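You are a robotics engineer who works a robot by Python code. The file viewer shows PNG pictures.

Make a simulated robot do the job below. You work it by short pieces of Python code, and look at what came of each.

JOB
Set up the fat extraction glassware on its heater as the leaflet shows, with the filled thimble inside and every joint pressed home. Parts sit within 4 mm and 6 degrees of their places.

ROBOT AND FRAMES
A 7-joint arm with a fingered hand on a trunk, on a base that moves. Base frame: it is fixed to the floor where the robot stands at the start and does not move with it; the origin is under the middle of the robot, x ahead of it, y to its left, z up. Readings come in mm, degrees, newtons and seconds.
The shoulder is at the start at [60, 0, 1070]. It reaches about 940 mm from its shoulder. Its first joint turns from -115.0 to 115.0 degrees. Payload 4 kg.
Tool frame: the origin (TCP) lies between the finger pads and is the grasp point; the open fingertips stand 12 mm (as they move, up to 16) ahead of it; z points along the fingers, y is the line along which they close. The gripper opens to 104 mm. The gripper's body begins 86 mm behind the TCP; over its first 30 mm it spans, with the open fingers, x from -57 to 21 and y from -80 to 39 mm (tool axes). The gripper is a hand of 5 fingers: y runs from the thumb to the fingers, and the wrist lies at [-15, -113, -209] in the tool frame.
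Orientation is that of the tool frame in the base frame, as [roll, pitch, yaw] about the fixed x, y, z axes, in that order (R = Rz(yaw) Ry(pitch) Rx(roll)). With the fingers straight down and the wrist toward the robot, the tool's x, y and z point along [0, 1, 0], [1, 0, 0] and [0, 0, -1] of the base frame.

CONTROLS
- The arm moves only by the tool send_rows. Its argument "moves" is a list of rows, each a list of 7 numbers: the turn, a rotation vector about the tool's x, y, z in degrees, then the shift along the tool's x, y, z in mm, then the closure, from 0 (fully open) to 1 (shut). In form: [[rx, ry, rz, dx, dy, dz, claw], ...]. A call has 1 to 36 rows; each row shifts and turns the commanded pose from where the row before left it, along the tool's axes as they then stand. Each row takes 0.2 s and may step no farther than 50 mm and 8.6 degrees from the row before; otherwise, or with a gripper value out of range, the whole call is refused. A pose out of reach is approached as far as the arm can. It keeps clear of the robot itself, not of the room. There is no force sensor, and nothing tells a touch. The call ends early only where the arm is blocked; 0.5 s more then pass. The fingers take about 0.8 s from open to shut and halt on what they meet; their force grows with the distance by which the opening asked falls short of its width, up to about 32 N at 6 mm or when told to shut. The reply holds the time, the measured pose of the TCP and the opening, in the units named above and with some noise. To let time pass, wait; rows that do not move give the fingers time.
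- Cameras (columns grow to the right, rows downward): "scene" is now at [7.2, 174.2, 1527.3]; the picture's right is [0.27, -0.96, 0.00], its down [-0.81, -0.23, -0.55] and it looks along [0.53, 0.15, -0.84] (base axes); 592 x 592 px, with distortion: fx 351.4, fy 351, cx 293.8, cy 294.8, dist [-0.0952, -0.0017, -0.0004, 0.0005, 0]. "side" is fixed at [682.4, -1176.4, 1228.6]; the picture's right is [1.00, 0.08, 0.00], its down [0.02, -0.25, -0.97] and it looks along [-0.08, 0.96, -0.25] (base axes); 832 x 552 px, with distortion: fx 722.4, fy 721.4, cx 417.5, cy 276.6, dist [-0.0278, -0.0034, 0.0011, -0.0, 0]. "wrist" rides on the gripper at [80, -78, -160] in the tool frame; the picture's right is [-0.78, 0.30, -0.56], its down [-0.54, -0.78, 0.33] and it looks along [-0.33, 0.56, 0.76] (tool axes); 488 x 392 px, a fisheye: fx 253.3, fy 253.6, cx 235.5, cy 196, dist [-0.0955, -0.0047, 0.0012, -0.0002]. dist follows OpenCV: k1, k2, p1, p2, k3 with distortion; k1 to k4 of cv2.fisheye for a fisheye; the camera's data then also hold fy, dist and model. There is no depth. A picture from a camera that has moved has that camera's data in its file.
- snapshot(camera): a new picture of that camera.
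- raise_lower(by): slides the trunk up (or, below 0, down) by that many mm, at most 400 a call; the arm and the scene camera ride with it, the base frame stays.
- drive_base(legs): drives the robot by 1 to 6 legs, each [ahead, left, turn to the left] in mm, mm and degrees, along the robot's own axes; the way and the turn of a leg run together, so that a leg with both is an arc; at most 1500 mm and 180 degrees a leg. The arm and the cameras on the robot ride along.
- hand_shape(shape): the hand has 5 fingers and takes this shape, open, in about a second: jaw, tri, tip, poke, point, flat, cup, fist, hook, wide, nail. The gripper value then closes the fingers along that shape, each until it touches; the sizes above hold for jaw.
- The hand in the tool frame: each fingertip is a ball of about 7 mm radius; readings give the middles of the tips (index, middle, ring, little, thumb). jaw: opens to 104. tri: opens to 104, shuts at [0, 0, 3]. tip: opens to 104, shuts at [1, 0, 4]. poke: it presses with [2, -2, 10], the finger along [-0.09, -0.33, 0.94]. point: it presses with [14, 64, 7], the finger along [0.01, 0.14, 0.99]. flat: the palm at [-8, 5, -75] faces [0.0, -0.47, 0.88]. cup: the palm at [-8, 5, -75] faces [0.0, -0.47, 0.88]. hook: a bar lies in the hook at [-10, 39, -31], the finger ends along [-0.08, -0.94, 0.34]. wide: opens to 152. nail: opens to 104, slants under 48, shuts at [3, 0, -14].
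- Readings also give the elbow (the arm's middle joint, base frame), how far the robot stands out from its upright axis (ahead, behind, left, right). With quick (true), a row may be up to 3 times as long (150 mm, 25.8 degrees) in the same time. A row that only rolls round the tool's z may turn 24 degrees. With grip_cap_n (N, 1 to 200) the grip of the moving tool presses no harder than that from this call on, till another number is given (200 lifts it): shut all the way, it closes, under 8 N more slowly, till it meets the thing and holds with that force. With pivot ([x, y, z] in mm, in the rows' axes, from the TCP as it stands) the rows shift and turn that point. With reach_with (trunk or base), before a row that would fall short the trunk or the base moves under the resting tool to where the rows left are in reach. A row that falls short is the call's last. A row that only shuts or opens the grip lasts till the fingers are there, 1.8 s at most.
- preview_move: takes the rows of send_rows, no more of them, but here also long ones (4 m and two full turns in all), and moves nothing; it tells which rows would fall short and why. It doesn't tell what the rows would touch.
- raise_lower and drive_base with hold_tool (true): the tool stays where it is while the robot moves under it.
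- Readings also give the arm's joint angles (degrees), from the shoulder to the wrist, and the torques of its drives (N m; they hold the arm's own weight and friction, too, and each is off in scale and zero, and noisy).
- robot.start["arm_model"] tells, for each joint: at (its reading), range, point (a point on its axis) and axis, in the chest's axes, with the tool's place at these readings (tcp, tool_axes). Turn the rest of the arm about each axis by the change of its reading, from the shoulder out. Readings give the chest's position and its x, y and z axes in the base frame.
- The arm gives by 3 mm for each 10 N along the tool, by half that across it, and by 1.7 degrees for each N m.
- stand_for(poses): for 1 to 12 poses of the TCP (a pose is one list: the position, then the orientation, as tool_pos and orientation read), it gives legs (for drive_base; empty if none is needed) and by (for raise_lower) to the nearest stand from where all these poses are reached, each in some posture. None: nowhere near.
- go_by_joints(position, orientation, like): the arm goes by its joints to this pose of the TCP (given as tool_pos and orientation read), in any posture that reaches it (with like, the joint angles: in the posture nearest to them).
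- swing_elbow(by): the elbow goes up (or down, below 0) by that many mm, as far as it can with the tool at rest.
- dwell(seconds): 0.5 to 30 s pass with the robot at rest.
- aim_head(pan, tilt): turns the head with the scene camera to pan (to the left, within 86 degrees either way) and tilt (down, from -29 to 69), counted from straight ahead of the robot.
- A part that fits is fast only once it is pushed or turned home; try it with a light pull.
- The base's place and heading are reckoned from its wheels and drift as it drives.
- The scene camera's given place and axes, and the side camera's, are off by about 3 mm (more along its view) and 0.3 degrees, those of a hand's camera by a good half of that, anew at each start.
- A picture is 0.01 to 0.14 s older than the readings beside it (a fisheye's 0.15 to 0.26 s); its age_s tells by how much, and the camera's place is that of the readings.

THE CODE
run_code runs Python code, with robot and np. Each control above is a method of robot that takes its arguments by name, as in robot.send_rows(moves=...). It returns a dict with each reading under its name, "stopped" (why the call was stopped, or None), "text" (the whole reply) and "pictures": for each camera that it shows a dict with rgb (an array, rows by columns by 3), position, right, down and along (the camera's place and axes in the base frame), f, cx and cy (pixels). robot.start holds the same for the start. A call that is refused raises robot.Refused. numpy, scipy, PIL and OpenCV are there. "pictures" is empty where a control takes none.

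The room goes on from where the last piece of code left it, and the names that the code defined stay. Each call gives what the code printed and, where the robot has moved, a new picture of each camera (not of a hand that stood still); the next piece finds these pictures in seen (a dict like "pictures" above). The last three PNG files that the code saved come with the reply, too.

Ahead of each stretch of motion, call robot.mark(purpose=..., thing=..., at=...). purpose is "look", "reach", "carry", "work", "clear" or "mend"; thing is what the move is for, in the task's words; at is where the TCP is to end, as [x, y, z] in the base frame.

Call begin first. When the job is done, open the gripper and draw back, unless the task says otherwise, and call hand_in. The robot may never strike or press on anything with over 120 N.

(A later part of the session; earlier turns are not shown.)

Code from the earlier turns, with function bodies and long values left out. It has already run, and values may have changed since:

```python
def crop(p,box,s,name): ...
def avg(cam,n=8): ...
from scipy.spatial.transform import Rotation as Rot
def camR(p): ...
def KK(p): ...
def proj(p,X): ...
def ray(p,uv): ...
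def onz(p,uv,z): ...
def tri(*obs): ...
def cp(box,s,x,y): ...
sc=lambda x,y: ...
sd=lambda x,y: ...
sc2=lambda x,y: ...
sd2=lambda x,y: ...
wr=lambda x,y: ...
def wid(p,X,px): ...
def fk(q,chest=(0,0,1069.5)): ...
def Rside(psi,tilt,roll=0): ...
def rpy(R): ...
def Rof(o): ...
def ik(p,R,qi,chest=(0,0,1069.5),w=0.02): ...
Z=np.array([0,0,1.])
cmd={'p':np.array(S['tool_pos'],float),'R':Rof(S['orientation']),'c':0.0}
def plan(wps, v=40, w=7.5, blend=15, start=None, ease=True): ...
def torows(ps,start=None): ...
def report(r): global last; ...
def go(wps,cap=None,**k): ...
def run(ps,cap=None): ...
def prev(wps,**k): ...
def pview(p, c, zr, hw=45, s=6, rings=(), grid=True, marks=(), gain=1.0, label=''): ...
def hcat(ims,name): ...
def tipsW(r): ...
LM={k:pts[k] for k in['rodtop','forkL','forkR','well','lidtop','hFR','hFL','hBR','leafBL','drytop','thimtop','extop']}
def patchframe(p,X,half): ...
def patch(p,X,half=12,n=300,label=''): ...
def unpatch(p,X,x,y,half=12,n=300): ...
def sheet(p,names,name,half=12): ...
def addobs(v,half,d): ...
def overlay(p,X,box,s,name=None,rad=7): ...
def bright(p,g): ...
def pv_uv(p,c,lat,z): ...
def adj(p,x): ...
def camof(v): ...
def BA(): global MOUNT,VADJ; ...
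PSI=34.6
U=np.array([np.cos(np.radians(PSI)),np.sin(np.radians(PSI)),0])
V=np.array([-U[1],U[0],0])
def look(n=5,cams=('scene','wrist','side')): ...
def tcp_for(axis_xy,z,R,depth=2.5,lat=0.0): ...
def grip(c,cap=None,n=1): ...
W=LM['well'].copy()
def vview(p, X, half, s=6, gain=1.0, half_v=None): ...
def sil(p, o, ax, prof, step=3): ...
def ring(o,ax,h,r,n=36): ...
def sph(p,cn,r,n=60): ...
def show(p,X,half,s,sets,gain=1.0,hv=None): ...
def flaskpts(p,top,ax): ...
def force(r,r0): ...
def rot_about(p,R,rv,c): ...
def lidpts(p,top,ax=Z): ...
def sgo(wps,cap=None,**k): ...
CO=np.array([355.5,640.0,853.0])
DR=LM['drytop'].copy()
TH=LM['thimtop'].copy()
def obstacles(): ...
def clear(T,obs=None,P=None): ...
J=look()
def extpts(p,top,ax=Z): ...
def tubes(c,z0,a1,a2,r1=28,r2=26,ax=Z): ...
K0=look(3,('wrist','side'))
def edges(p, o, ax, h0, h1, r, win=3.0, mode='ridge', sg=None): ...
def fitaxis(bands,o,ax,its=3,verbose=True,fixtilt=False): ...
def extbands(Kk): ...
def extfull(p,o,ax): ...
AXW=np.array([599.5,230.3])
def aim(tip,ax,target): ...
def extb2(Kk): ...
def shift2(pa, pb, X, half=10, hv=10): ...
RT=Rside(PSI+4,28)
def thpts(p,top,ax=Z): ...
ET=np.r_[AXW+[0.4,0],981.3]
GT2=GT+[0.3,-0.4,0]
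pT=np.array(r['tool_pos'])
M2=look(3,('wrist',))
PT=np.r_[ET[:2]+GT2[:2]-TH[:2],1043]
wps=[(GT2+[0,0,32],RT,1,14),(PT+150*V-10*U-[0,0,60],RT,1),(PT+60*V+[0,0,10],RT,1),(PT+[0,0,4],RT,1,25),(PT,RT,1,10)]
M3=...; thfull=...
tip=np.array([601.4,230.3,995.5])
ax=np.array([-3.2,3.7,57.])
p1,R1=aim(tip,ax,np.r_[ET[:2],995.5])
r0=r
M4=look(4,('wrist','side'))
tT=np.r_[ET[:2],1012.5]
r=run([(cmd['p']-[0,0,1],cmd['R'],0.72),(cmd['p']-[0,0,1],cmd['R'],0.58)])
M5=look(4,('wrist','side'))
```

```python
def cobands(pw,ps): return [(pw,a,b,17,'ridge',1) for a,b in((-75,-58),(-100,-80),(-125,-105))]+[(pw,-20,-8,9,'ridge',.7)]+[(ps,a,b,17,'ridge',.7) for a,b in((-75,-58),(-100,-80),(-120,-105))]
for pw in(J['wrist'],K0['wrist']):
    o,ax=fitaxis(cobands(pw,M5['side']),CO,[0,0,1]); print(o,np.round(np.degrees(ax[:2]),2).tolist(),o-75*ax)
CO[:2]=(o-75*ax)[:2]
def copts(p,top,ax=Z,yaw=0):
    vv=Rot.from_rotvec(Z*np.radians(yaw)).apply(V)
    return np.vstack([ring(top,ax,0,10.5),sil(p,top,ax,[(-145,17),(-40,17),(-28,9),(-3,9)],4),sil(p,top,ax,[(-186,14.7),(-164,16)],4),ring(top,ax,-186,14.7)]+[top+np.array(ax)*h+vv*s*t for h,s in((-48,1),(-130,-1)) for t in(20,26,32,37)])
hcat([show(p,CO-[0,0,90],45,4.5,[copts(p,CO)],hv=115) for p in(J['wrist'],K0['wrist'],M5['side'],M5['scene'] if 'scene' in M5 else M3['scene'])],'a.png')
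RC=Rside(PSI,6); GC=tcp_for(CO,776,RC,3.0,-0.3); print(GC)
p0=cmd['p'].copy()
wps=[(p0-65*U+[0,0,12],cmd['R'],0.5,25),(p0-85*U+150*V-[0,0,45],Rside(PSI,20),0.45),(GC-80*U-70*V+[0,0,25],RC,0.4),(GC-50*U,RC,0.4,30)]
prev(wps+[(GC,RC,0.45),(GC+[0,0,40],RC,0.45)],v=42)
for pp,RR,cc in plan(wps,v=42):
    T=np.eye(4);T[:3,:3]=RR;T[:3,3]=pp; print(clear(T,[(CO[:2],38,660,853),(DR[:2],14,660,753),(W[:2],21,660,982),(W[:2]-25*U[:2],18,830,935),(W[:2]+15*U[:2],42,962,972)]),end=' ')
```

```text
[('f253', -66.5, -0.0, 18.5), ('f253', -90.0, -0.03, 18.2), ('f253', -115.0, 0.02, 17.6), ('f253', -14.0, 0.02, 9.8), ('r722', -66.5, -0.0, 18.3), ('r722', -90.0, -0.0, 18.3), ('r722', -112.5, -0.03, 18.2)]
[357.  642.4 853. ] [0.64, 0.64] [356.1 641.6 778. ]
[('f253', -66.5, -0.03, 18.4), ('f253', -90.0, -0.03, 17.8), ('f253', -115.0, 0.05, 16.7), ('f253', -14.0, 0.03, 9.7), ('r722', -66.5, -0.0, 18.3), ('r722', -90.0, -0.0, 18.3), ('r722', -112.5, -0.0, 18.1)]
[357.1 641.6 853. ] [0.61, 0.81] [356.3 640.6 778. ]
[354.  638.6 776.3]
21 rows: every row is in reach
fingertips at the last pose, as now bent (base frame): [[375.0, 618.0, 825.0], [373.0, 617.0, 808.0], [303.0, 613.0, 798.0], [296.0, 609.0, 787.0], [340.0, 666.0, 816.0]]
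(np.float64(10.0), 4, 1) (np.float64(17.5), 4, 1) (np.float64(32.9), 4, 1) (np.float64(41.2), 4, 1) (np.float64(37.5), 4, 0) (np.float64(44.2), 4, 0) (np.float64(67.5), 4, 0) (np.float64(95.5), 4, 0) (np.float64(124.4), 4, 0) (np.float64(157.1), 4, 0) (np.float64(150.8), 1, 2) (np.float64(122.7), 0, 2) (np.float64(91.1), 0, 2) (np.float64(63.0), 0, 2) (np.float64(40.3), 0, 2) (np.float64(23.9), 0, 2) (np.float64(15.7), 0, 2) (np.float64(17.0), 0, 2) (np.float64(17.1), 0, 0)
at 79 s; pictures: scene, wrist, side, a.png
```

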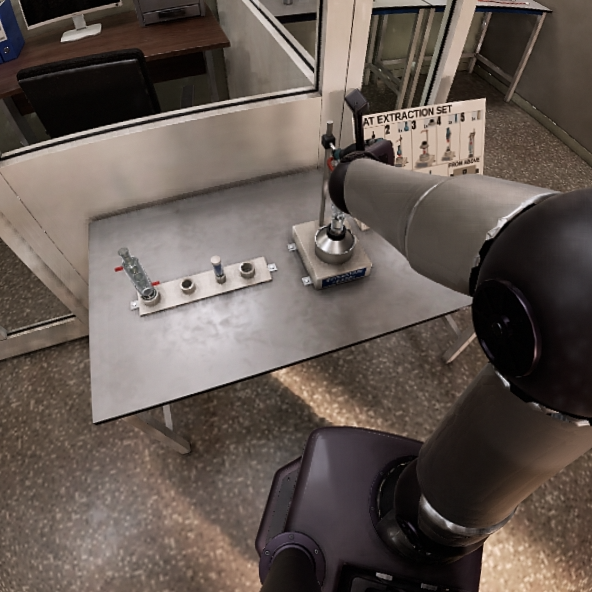

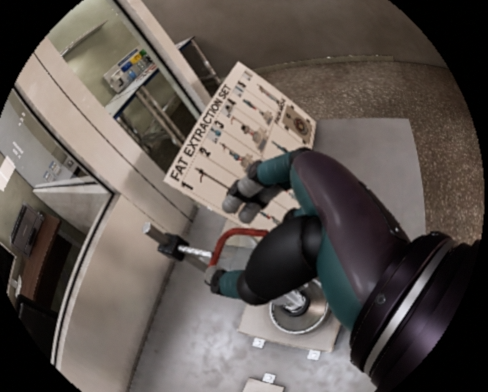

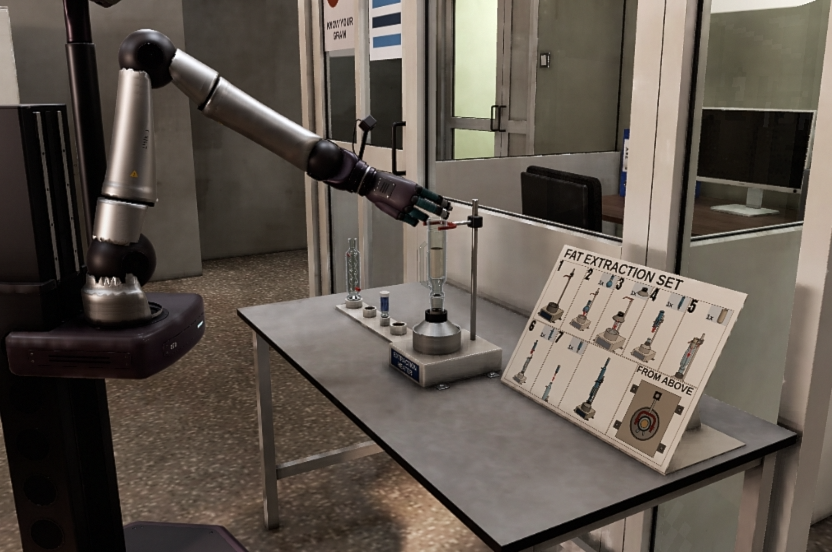

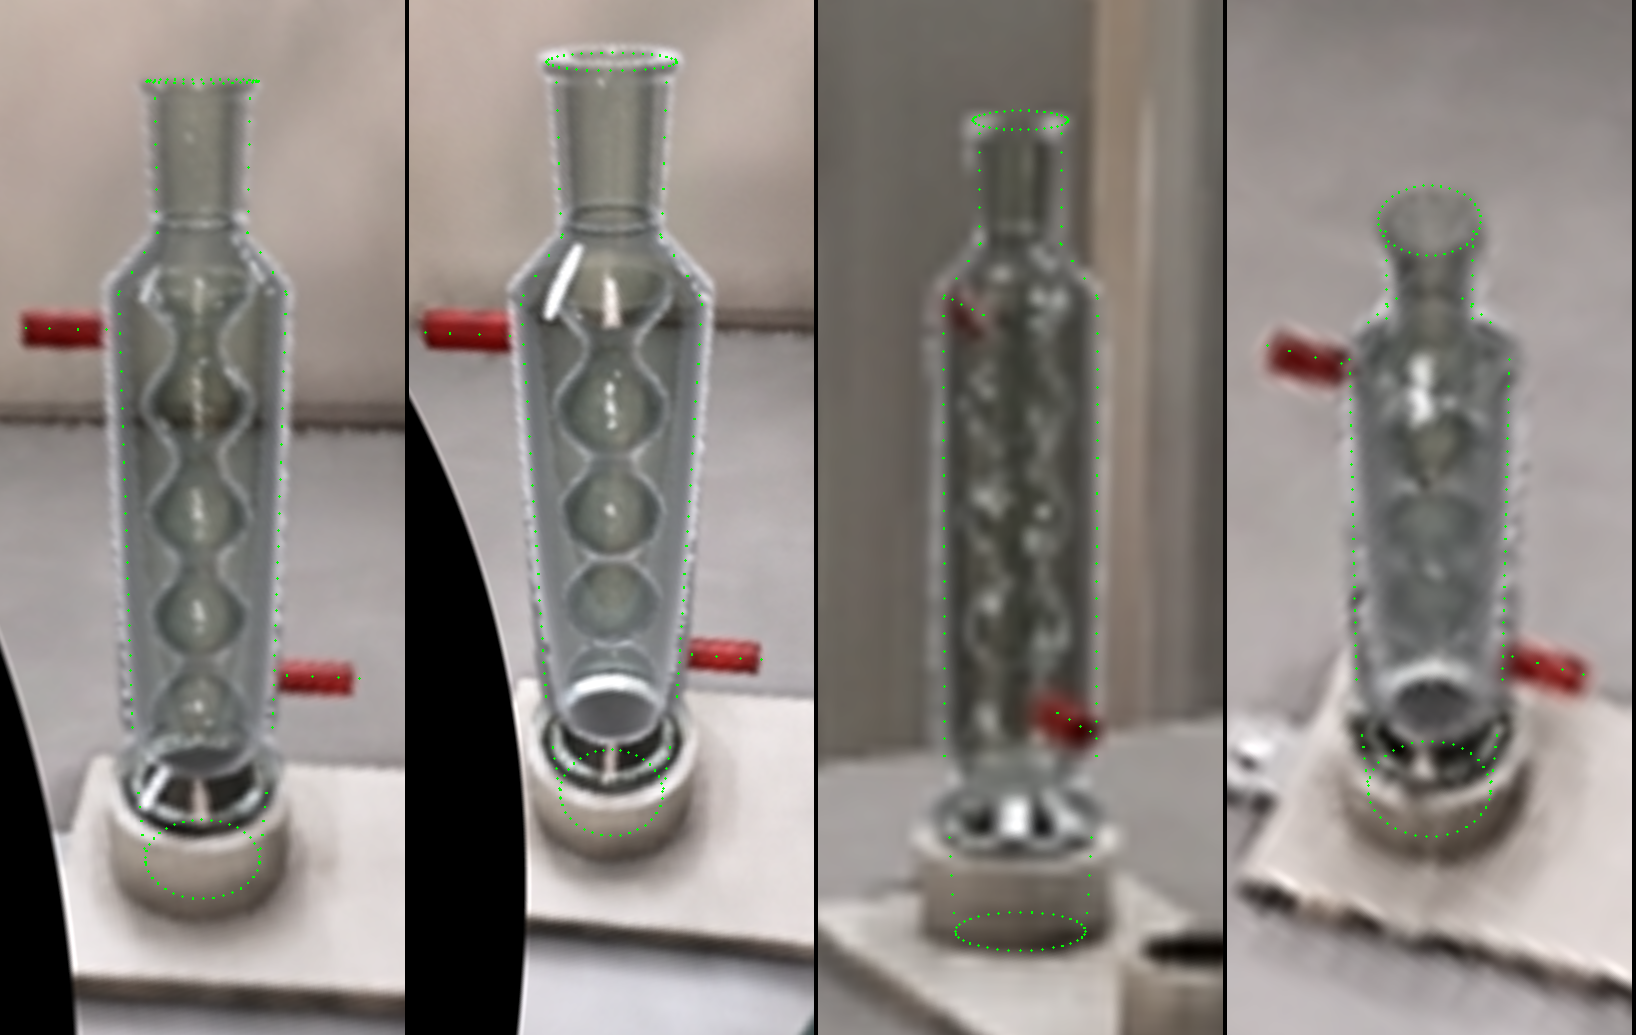

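```python
CO[:2]=[356.2,641.0]; GC=tcp_for(CO,776,RC,3.0,-0.3)
robot.mark(purpose='reach',thing='condenser',at=GC.tolist())
wps=[(p0-65*U+[0,0,12],cmd['R'],0.5,25),(p0-85*U+150*V-[0,0,45],Rside(PSI,20),0.45),(GC-85*U-65*V+[0,0,22],RC,0.38),(GC-45*U,RC,0.38,30),(GC,RC,0.46,16)]
r=sgo(wps,v=42)
N0=look(4)
print((tipsW(r)-np.r_[CO[:2],0])@np.array([U,V,Z]).T)
hcat([show(N0[k],CO-[0,0,80],50,4.5,[copts(N0[k],CO),tipsW(r)],hv=115) for k in('wrist','side')]+[show(N0['scene'],ET-[0,0,80],50,4.5,[extpts(N0['scene'],ET)],hv=115)],'a.png')
```

```text
22 rows: every row is in reach
fingertips at the last pose, as now bent (base frame): [[375.0, 618.0, 785.0], [374.0, 617.0, 769.0], [303.0, 613.0, 758.0], [296.0, 609.0, 748.0], [340.0, 666.0, 777.0]]
t 84.2 stopped None pos [354.2, 639.1, 778.0] err [0.3 0.  1.7] rot err [-0.11, 0.16, 0.1] w 56.1
  q [-84.8, 78.5, -0.3, 50.8, 92.2, -84.5, 35.6] tq [0.97, -25.22, -1.63, -5.81, -1.06, -0.71, 0.03] chest [1.1, 2.2, 939.7]
  tips [[9.2, 34.6, 4.3], [-9.3, 34.5, 5.0], [-25.6, -7.2, -55.0], [-36.2, -8.2, -60.7], [-0.1, -36.3, 2.6]]
[[  2.6 -35.  786.7]
 [  1.3 -34.9 768.2]
 [-60.2   6.7 758.5]
 [-67.    7.7 748.6]
 [ -0.2  35.9 777.6]]
at 84 s; pictures: scene, wrist, side, a.png
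```

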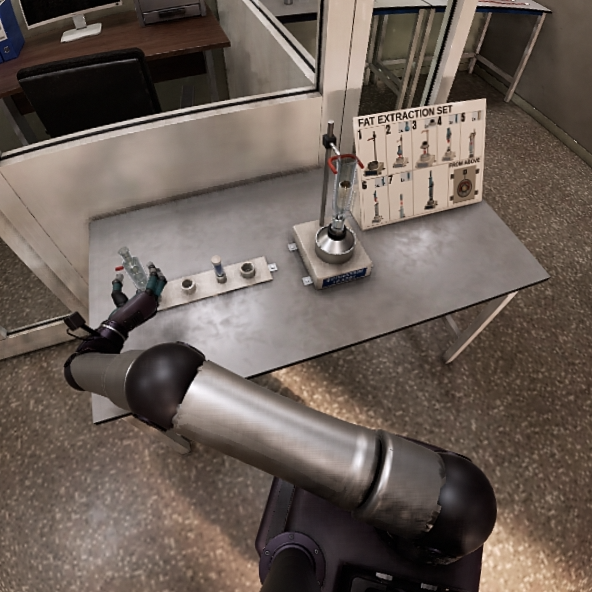

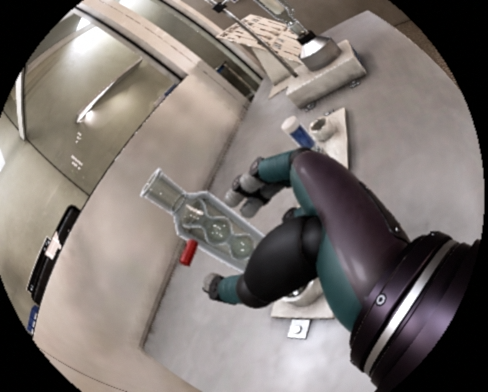

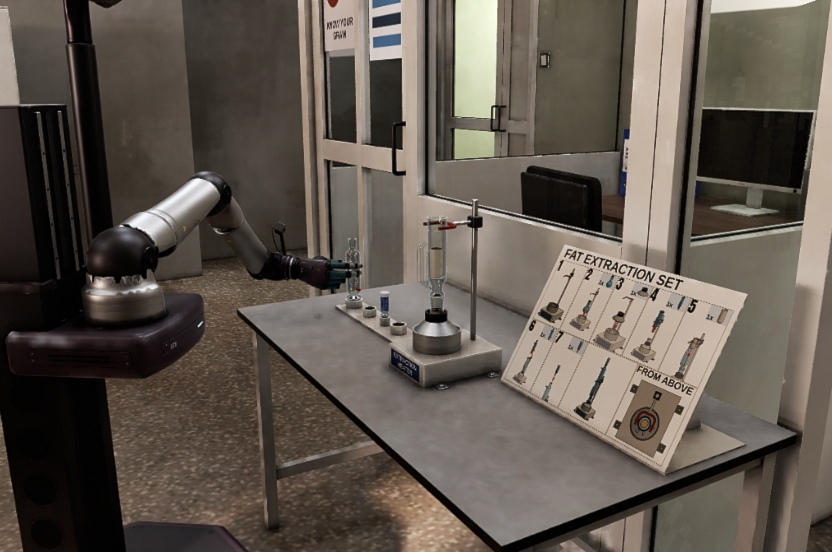

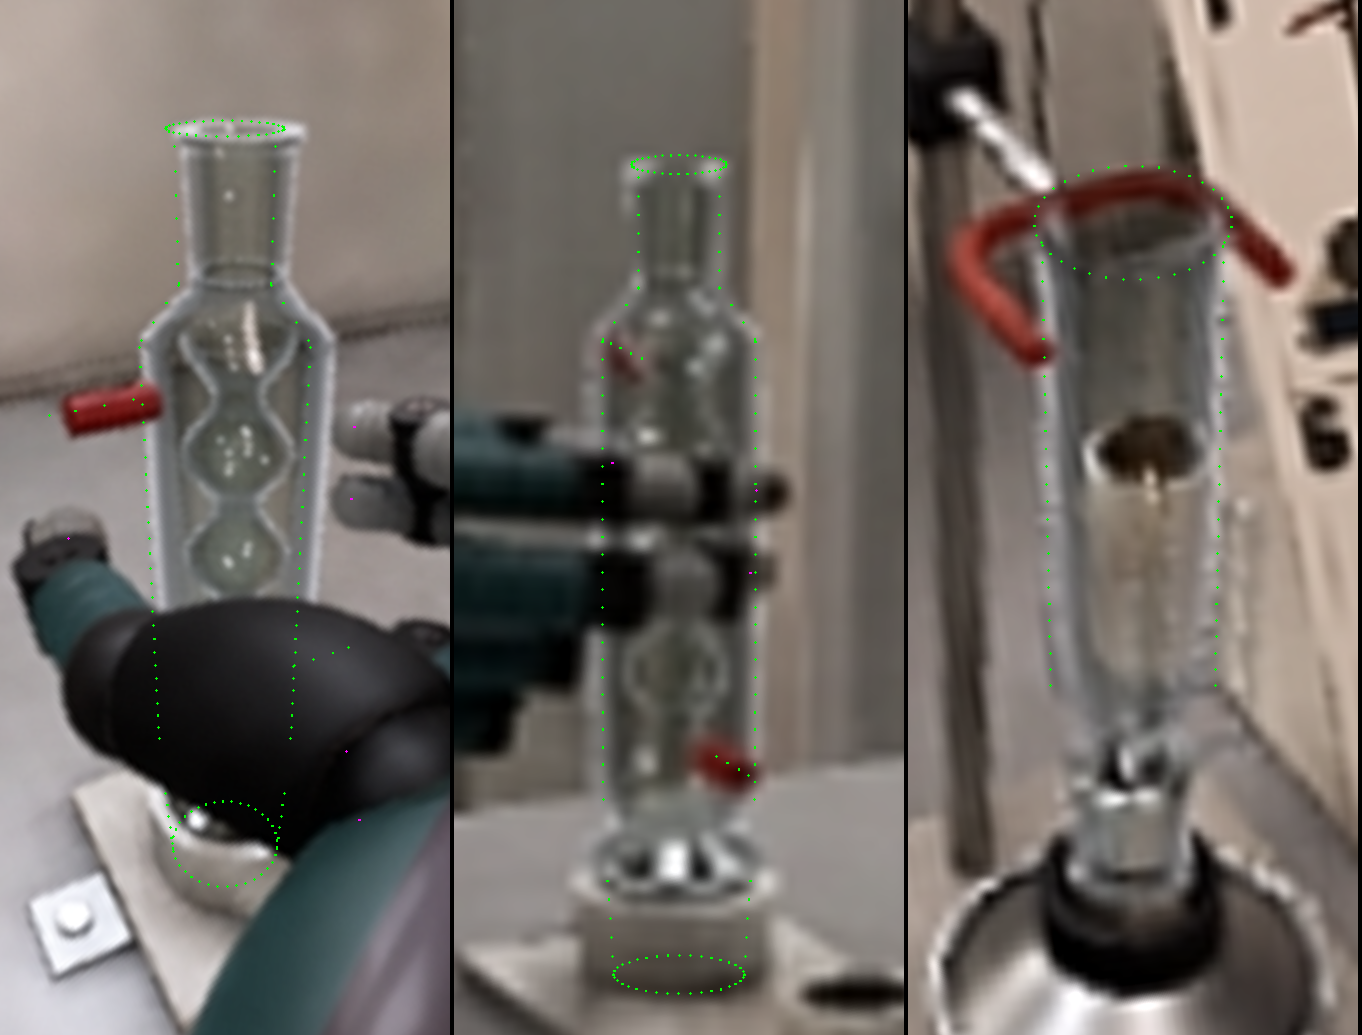

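```python
GC2=GC-1.8*V-0.8*U
r=run([(GC2,RC,0.52),(GC2,RC,0.58),(GC2,RC,1.0)],25); pC=np.array(r['tool_pos'])
N1=look(3,('wrist','side'))
Cg=np.r_[355.8,638.6,853.]
PC=np.r_[ET[:2]+GC2[:2]-Cg[:2],776.3+(981.5-667)+9]
robot.mark(purpose='carry',thing='condenser',at=(PC-[0,0,35]).tolist())
wps=[(GC2+[0,0,32],RC,1,14),(GC2+[0,0,130]-20*U-40*V,RC,1),(PC+170*V-15*U-[0,0,10],RC,1),(PC+60*V+[0,0,10],RC,1),(PC+[0,0,5],RC,1,25),(PC,RC,1,10)]
r=sgo(wps,v=42)
if r:
    N2=look(); r0=r
    tC=Cg+np.array(r['tool_pos'])-pC; print(tC)
    hcat([show(N1['wrist'],Cg-[0,0,80],45,4.5,[copts(N1['wrist'],Cg)],hv=120)]+[show(N2[k],tC-[0,0,80 if k=='wrist' else 100],45,4.5,[copts(N2[k],tC),extpts(N2[k],ET)],hv=120) for k in('wrist','side','scene')],'a.png')
```

```text
t 85.7 stopped None pos [355.6, 637.2, 776.6] err [1.3 0.1 0.3] rot err [-0.11, 0.16, 0.1] w 33.3
  q [-84.7, 78.4, -0.3, 51.4, 92.2, -84.3, 36.0] tq [0.69, -24.68, -1.74, -5.97, -0.96, -0.85, 0.01] chest [1.1, 2.2, 939.7]
  tips [[9.2, 23.9, 3.4], [-9.2, 24.1, 3.6], [-24.4, -7.3, -61.5], [-36.4, -6.8, -68.2], [1.0, -21.7, 2.3]]
21 rows: every row is in reach
fingertips at the last pose, as now bent (base frame): [[616.0, 212.0, 1109.0], [615.0, 210.0, 1091.0], [542.0, 199.0, 1082.0], [536.0, 194.0, 1072.0], [588.0, 249.0, 1101.0]]
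t 90.4 stopped None pos [598.9, 229.9, 1099.4] err [ 0.5  1.1 -0.4] rot err [-0.21, 0.22, -0.1] w 33.1
  q [-49.1, 10.3, -16.9, 110.1, 61.7, -40.3, 38.5] tq [0.64, -11.02, -0.97, -8.52, -0.7, -1.14, -0.01] chest [1.0, 1.5, 938.9]
  tips [[8.2, 24.3, 4.3], [-9.2, 24.1, 3.6], [-25.5, -4.6, -64.9], [-36.5, -4.7, -70.5], [1.0, -21.7, 2.3]]
[ 599.1  231.3 1175.8]
at 90 s; pictures: scene, wrist, side, a.png
```

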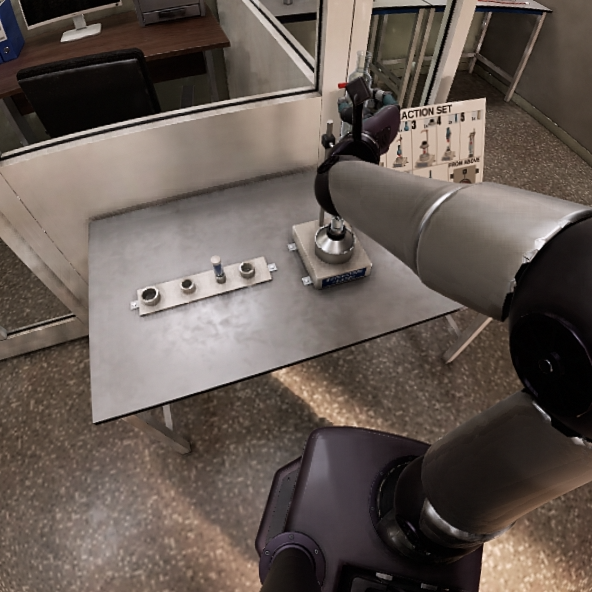

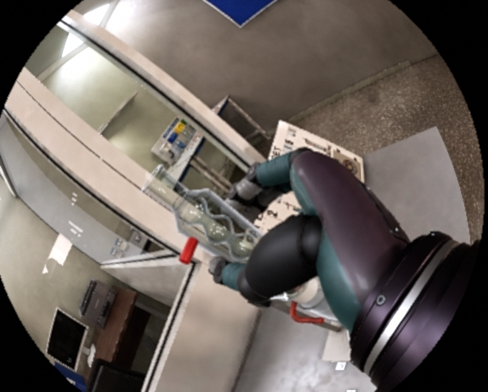

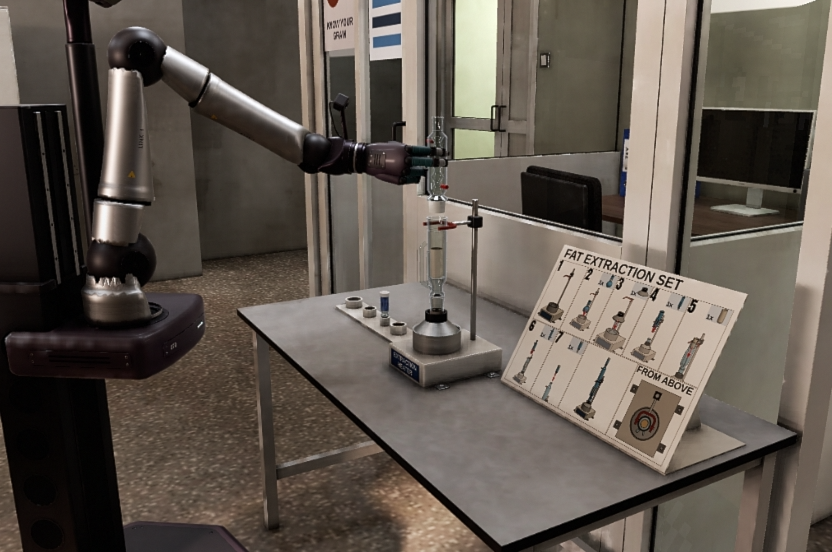

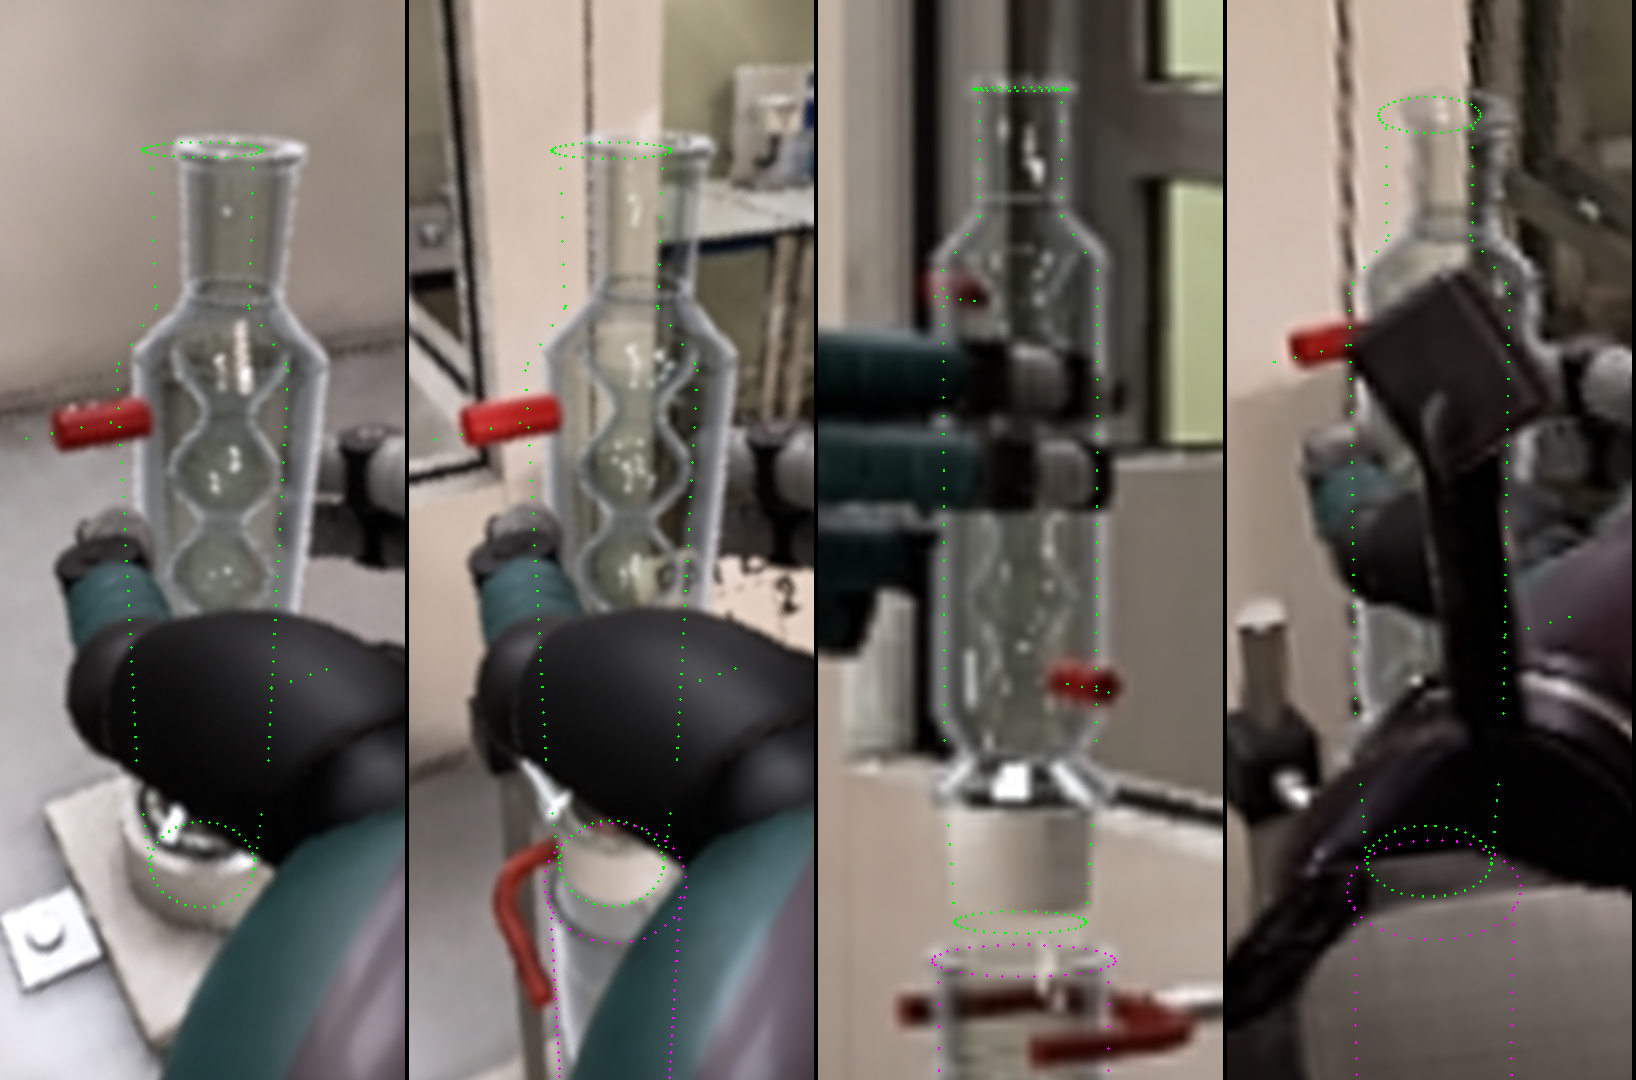

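```python
def cob(Kk): return [(Kk['wrist'],-20,-8,9.7,'ridge',1),(Kk['wrist'],-70,-58,18,'ridge',1),(Kk['wrist'],-46,-41,18,'ridge',.7),(Kk['side'],-20,-8,9.7,'ridge',.7),(Kk['side'],-125,-100,18,'ridge',.7),(Kk['side'],-148,-138,18,'ridge',.7)]
o,ax=fitaxis(cob(N2),tC+[0.5,-6.5,0],[0.004,-0.03,1]); print(o,np.round(np.degrees(ax[:2]),2).tolist(),o-185*ax)
def copts(p,top,ax=Z,yaw=0):
    vv=Rot.from_rotvec(Z*np.radians(yaw)).apply(V)
    return np.vstack([ring(top,ax,0,10.8),sil(p,top,ax,[(-145,18),(-40,18),(-28,9.3),(-3,9.9)],4),sil(p,top,ax,[(-185,14.9),(-162,16.1)],4),ring(top,ax,-185,14.9)]+[top+np.array(ax)*h+vv*s*t for h,s in((-48,1),(-130,-1)) for t in(20,26,32,36)])
fk_=np.array([LM['forkL'],LM['forkR']])
hcat([show(N2['wrist'],o-[0,0,75],45,4.5,[copts(N2['wrist'],o,ax),extpts(N2['wrist'],ET),fk_],hv=120),show(N2['wrist'],ET,40,9,[copts(N2['wrist'],o,ax),extpts(N2['wrist'],ET),fk_],hv=50),show(N2['side'],ET+[0,0,10],35,9,[copts(N2['side'],o,ax),extpts(N2['side'],ET),fk_],hv=50)],'a.png')
print([np.round(edges(N2['side'],ET,Z,a,b,19)[:2],2).tolist() for a,b in((-11,-5),(-45,-30),(-60,-48),(-110,-90))])
```

```text
[('f253', -14.0, -0.04, 10.4), ('f253', -64.0, -0.08, 18.4), ('f253', -43.5, 0.32, 18.7), ('r722', -14.0, -0.05, 9.2), ('r722', -112.5, 0.17, 17.8), ('r722', -143.0, -0.0, 15.8)]
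[ 599.6  226.1 1175.8] [-0.0, -0.36] [599.6 227.3 990.8]
[[-0.68, 18.57], [-0.48, 19.47], [-0.28, 19.52], [-0.08, 19.02]]
at 90 s; pictures: a.png
```

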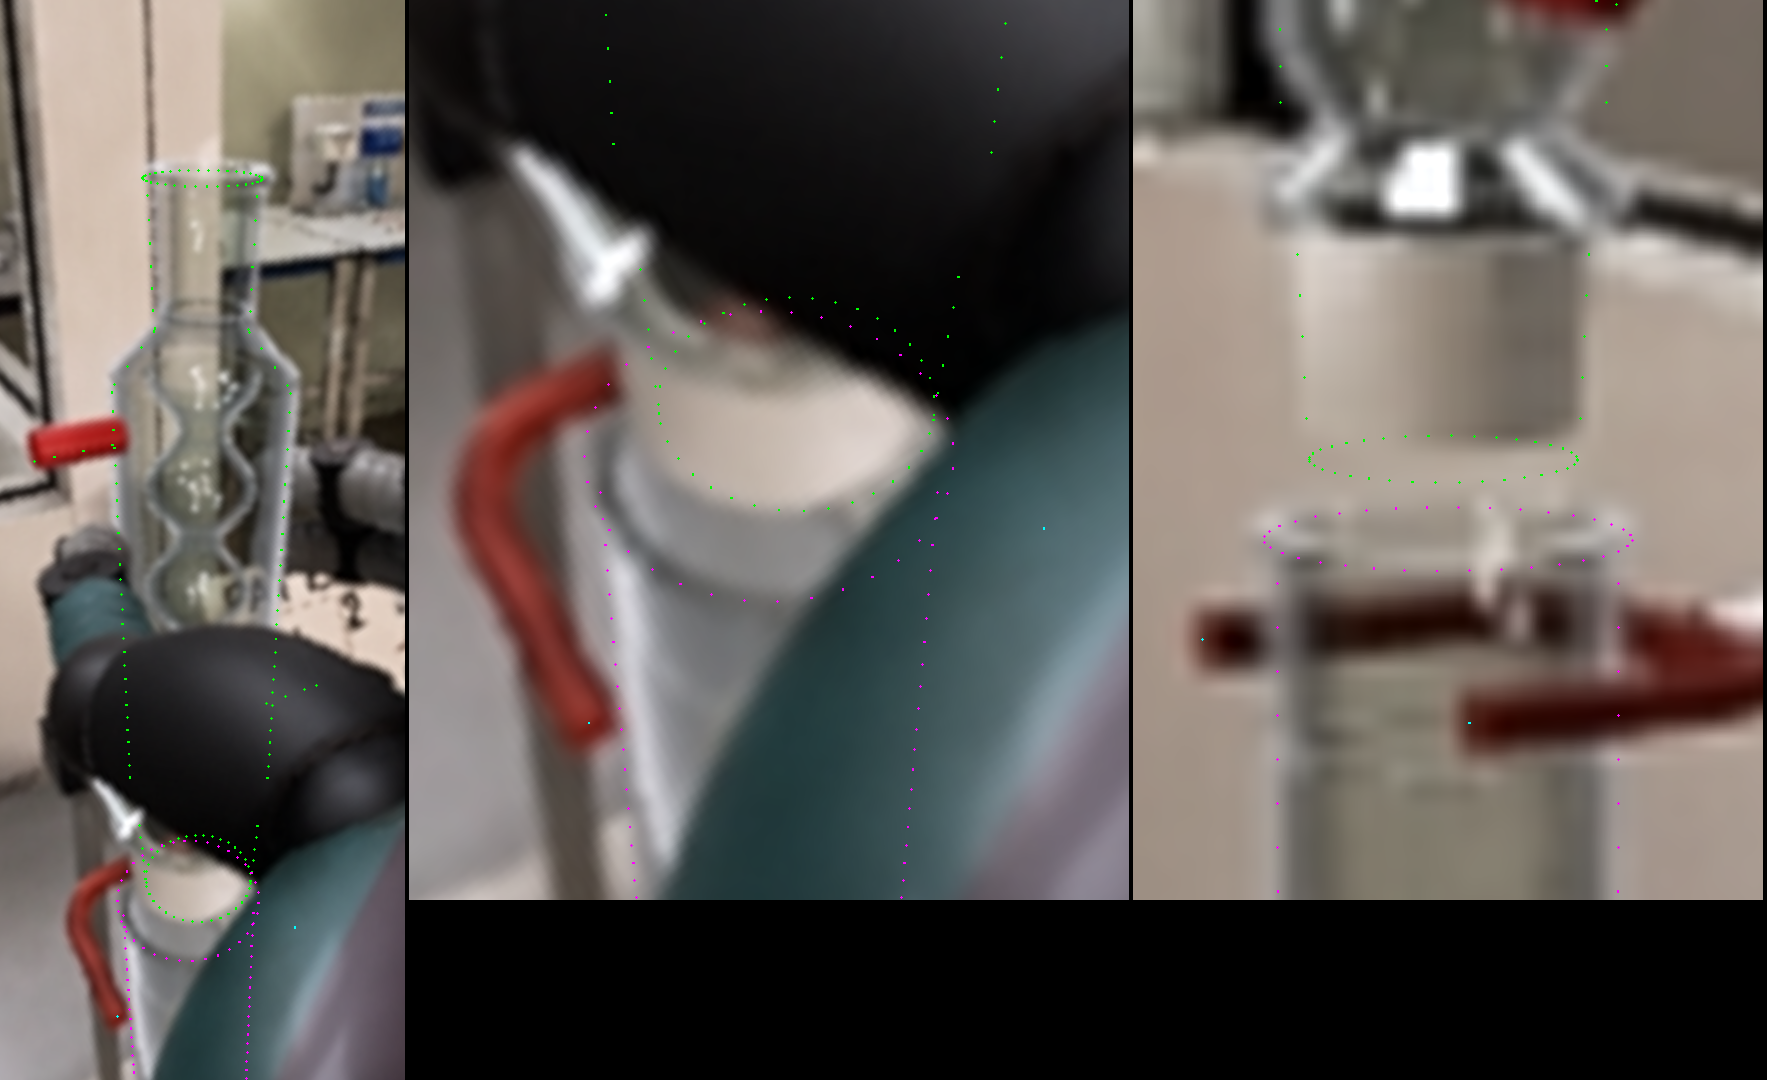

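```python
tip=np.array([599.3,229.0,992]); ax=np.array([np.radians(0.1),np.radians(-1.2),1])
p1,R1=aim(tip,ax,np.r_[599.4,229.9,992]); xy=p1[:2].copy(); print(p1)
r=sgo([(p1-[0,0,6],R1,1,6),(p1-[0,0,29],R1,1,8)]); force(r,r0); r1=r
N3=look(4,('wrist','side'))
o=np.r_[599.4,229.9,1177-29]
hcat([show(N3['wrist'],o-[0,0,75],45,5,[copts(N3['wrist'],o),extpts(N3['wrist'],ET),fk_],hv=120),show(N3['side'],o-[0,0,100],45,5,[copts(N3['side'],o),extpts(N3['side'],ET),fk_],hv=120),show(N3['side'],ET+[0,0,5],35,9,[ring(ET,Z,0,20.5)],hv=50)],'a.png')
```

```text
[ 598.3  232.  1099.8]
7 rows: every row is in reach
fingertips at the last pose, as now bent (base frame): [[616.0, 216.0, 1080.0], [614.0, 213.0, 1062.0], [540.0, 198.0, 1054.0], [534.0, 194.0, 1043.0], [588.0, 252.0, 1072.0]]
t 92.7 stopped None pos [599.4, 233.3, 1070.4] err [ 1.1  1.3 -0.4] rot err [-0.01, 0.29, -0.26] w 33.1
  q [-51.8, 13.8, -19.7, 112.0, 57.8, -42.4, 44.7] tq [0.44, -12.36, -1.16, -7.88, -0.8, -1.3, 0.08] chest [2.2, 1.6, 940.1]
  tips [[8.2, 24.3, 4.3], [-9.2, 24.1, 3.6], [-25.5, -4.6, -64.9], [-36.5, -4.7, -70.5], [1.0, -21.7, 2.3]]
  force by hand on world [-4.9 -1.6  1.1]
at 93 s; pictures: scene, wrist, side, a.png
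```

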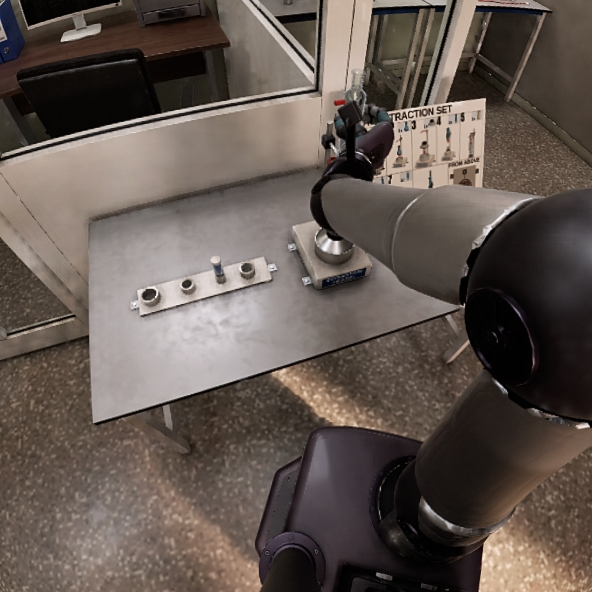

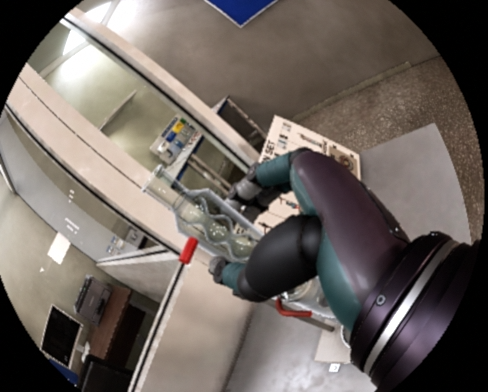

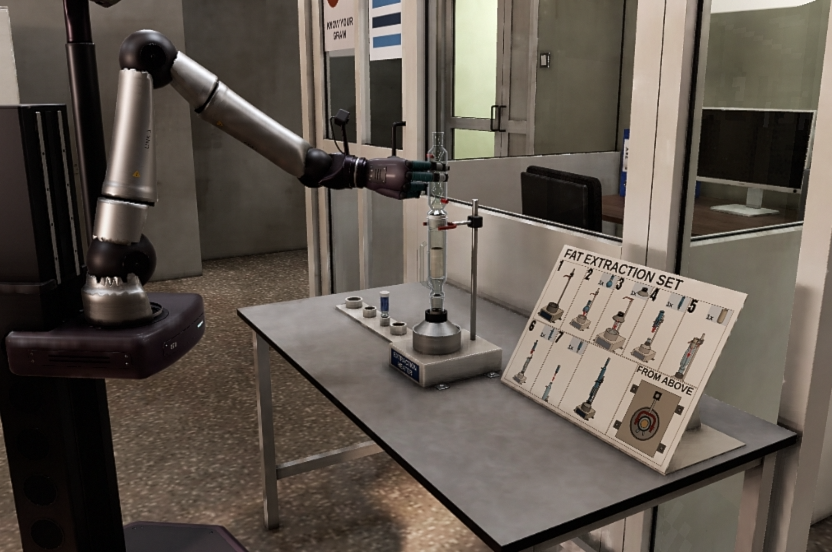

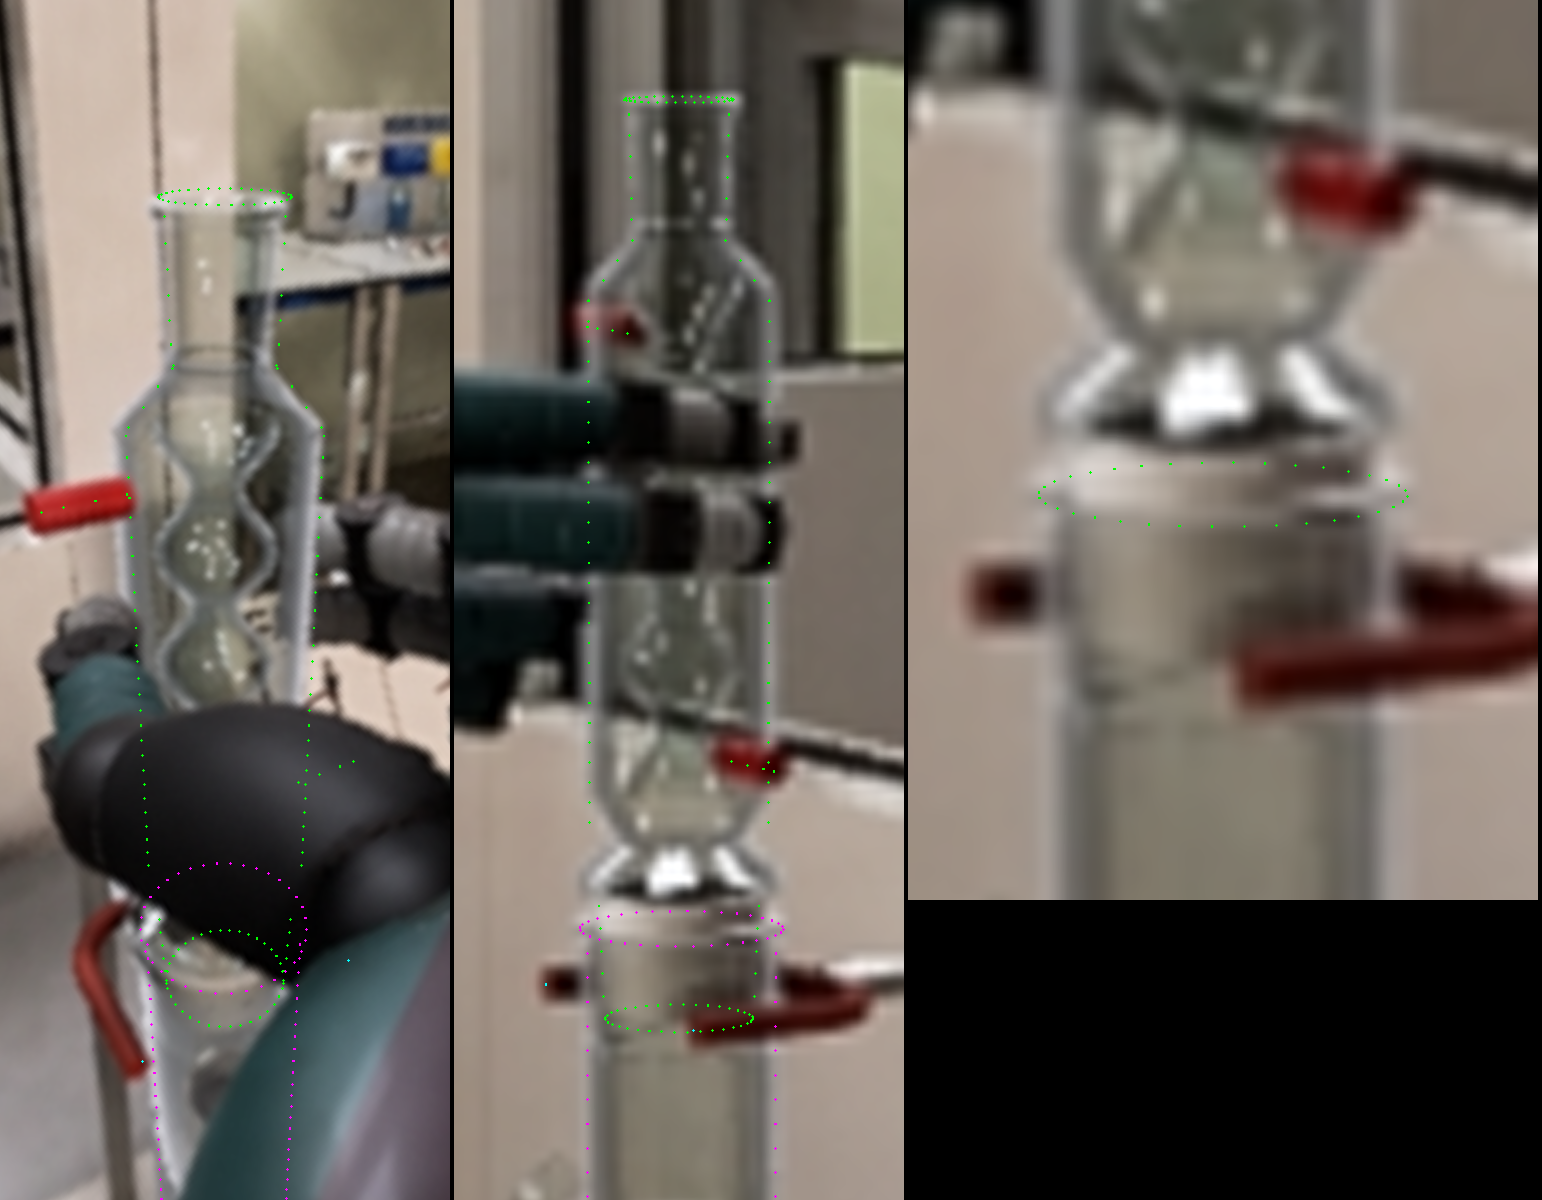

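```python
xy=xy+[-0.2,-0.4]
robot.mark(purpose='work',thing='condenser',at=[xy[0],xy[1],1063.5])
r=go([(np.r_[xy,1053.5],R1,1,4)]); force(r,r1)
N4=look(3,('wrist','side'))
print(shift2(N3['side'],N4['side'],np.r_[AXW,1130],16,18))
hcat([show(Kk['side'],ET+[0,0,5],30,8,[ring(ET,Z,0,20.5)],hv=45) for Kk in(N3,N4)],'a.png')
```

```text
t 94.3 stopped None pos [598.1, 231.4, 1062.8] err [ 0.  -0.2  9.3] rot err [0.17, -0.8, -0.22] w 33.1
  q [-51.4, 15.1, -19.3, 113.0, 55.3, -44.3, 48.2] tq [0.55, -2.25, 0.49, 0.85, 0.53, 1.83, -0.35] chest [0.1, 1.5, 940.8]
  tips [[7.9, 24.1, 4.9], [-8.6, 25.0, 2.8], [-25.5, -4.6, -64.9], [-36.5, -4.7, -70.5], [1.8, -21.3, 2.6]]
  force by hand on world [  1.2   0.4 -18.4]
(np.float64(-1.25), np.float64(-7.5), 0.83)
at 94 s; pictures: scene, wrist, side, a.png
```

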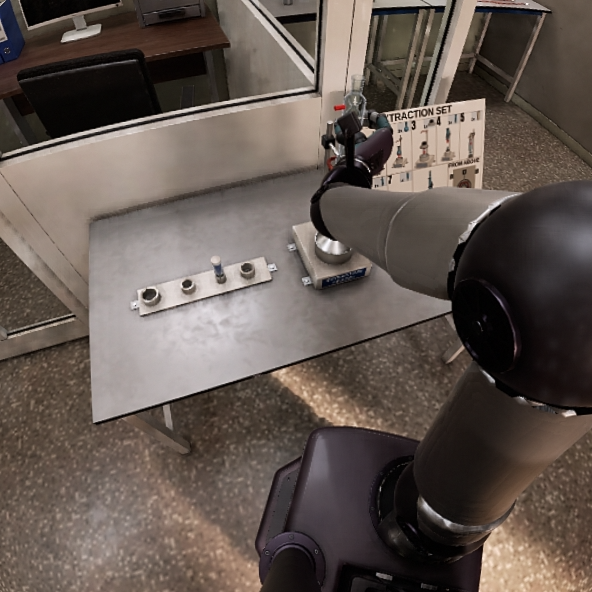

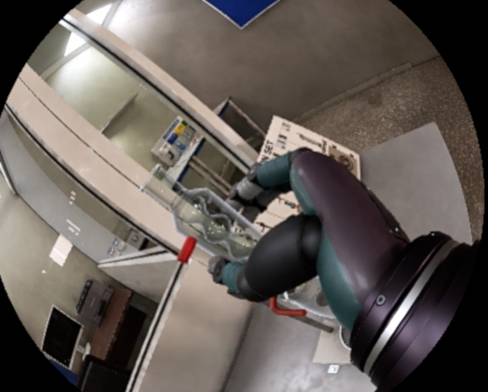

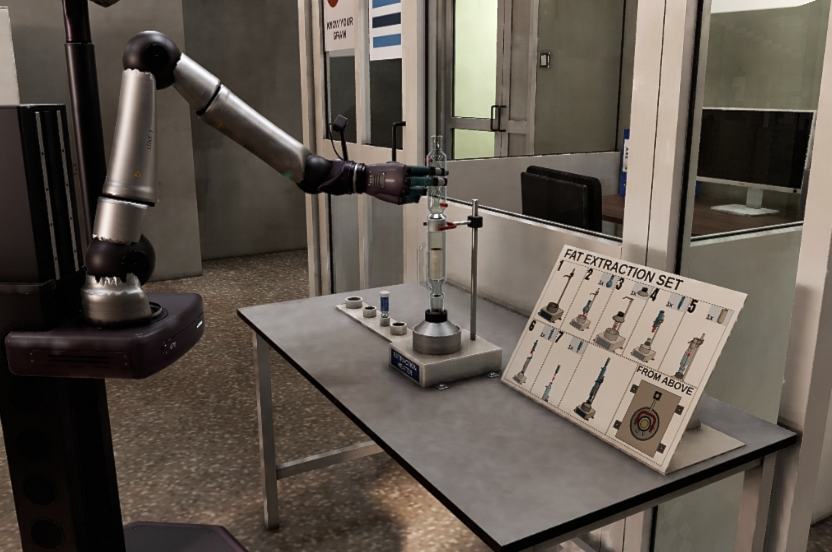

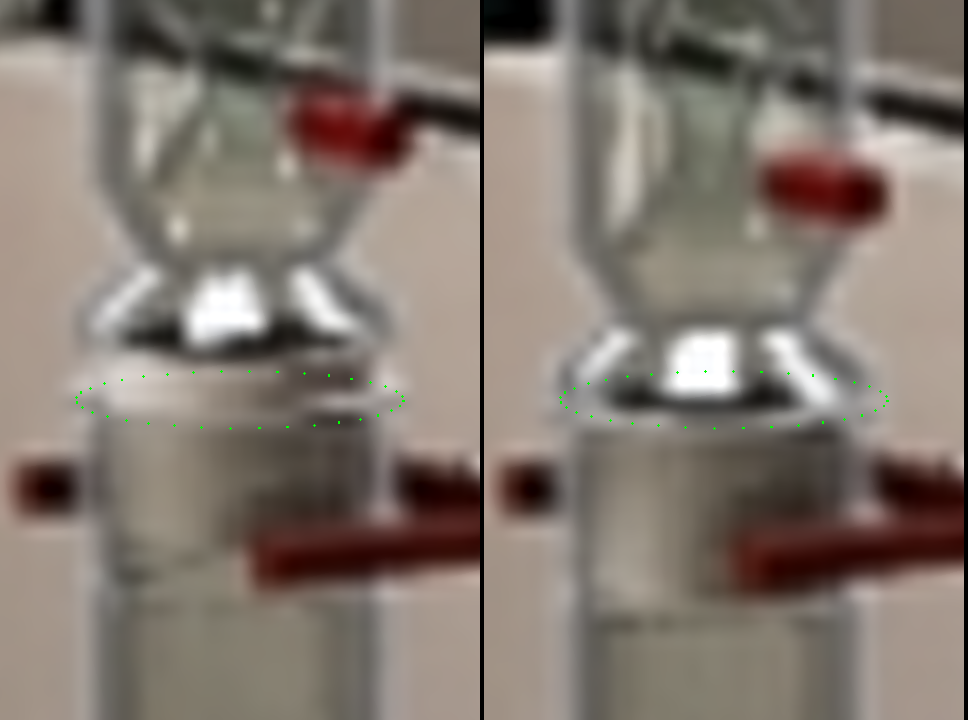

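```python
r=go([(np.r_[xy,1067.5],R1,1,7)]); force(r,r1)
N5=look(3,('wrist','side'))
print(shift2(N4['side'],N5['side'],np.r_[AXW,1125],16,18),shift2(N4['side'],N5['side'],np.r_[AXW,1000],20,14),shift2(N4['side'],N5['side'],np.r_[AXW,840],16,20))
hcat([show(Kk['side'],ET+[0,0,5],30,8,[ring(ET,Z,0,20.5)],hv=45) for Kk in(N4,N5)],'a.png')
```

```text
t 95.7 stopped None pos [597.5, 231.7, 1067.9] err [-0.6  0.1  0.4] rot err [0.03, 0.32, -0.26] w 33.2
  q [-51.5, 13.9, -19.3, 112.6, 57.2, -42.7, 45.5] tq [0.75, -13.39, -1.45, -9.17, -0.78, -1.51, 0.05] chest [1.8, 1.3, 940.6]
  tips [[6.9, 24.0, 3.8], [-9.1, 24.7, 3.3], [-25.5, -4.6, -64.9], [-36.5, -4.7, -70.5], [-0.4, -21.3, 1.5]]
  force by hand on world [1.4 0.1 1.9]
(np.float64(0.0), np.float64(1.5), 0.94) (np.float64(0.0), np.float64(1.5), 0.98) (np.float64(-0.25), np.float64(1.5), 0.94)
at 96 s; pictures: scene, wrist, side, a.png
```

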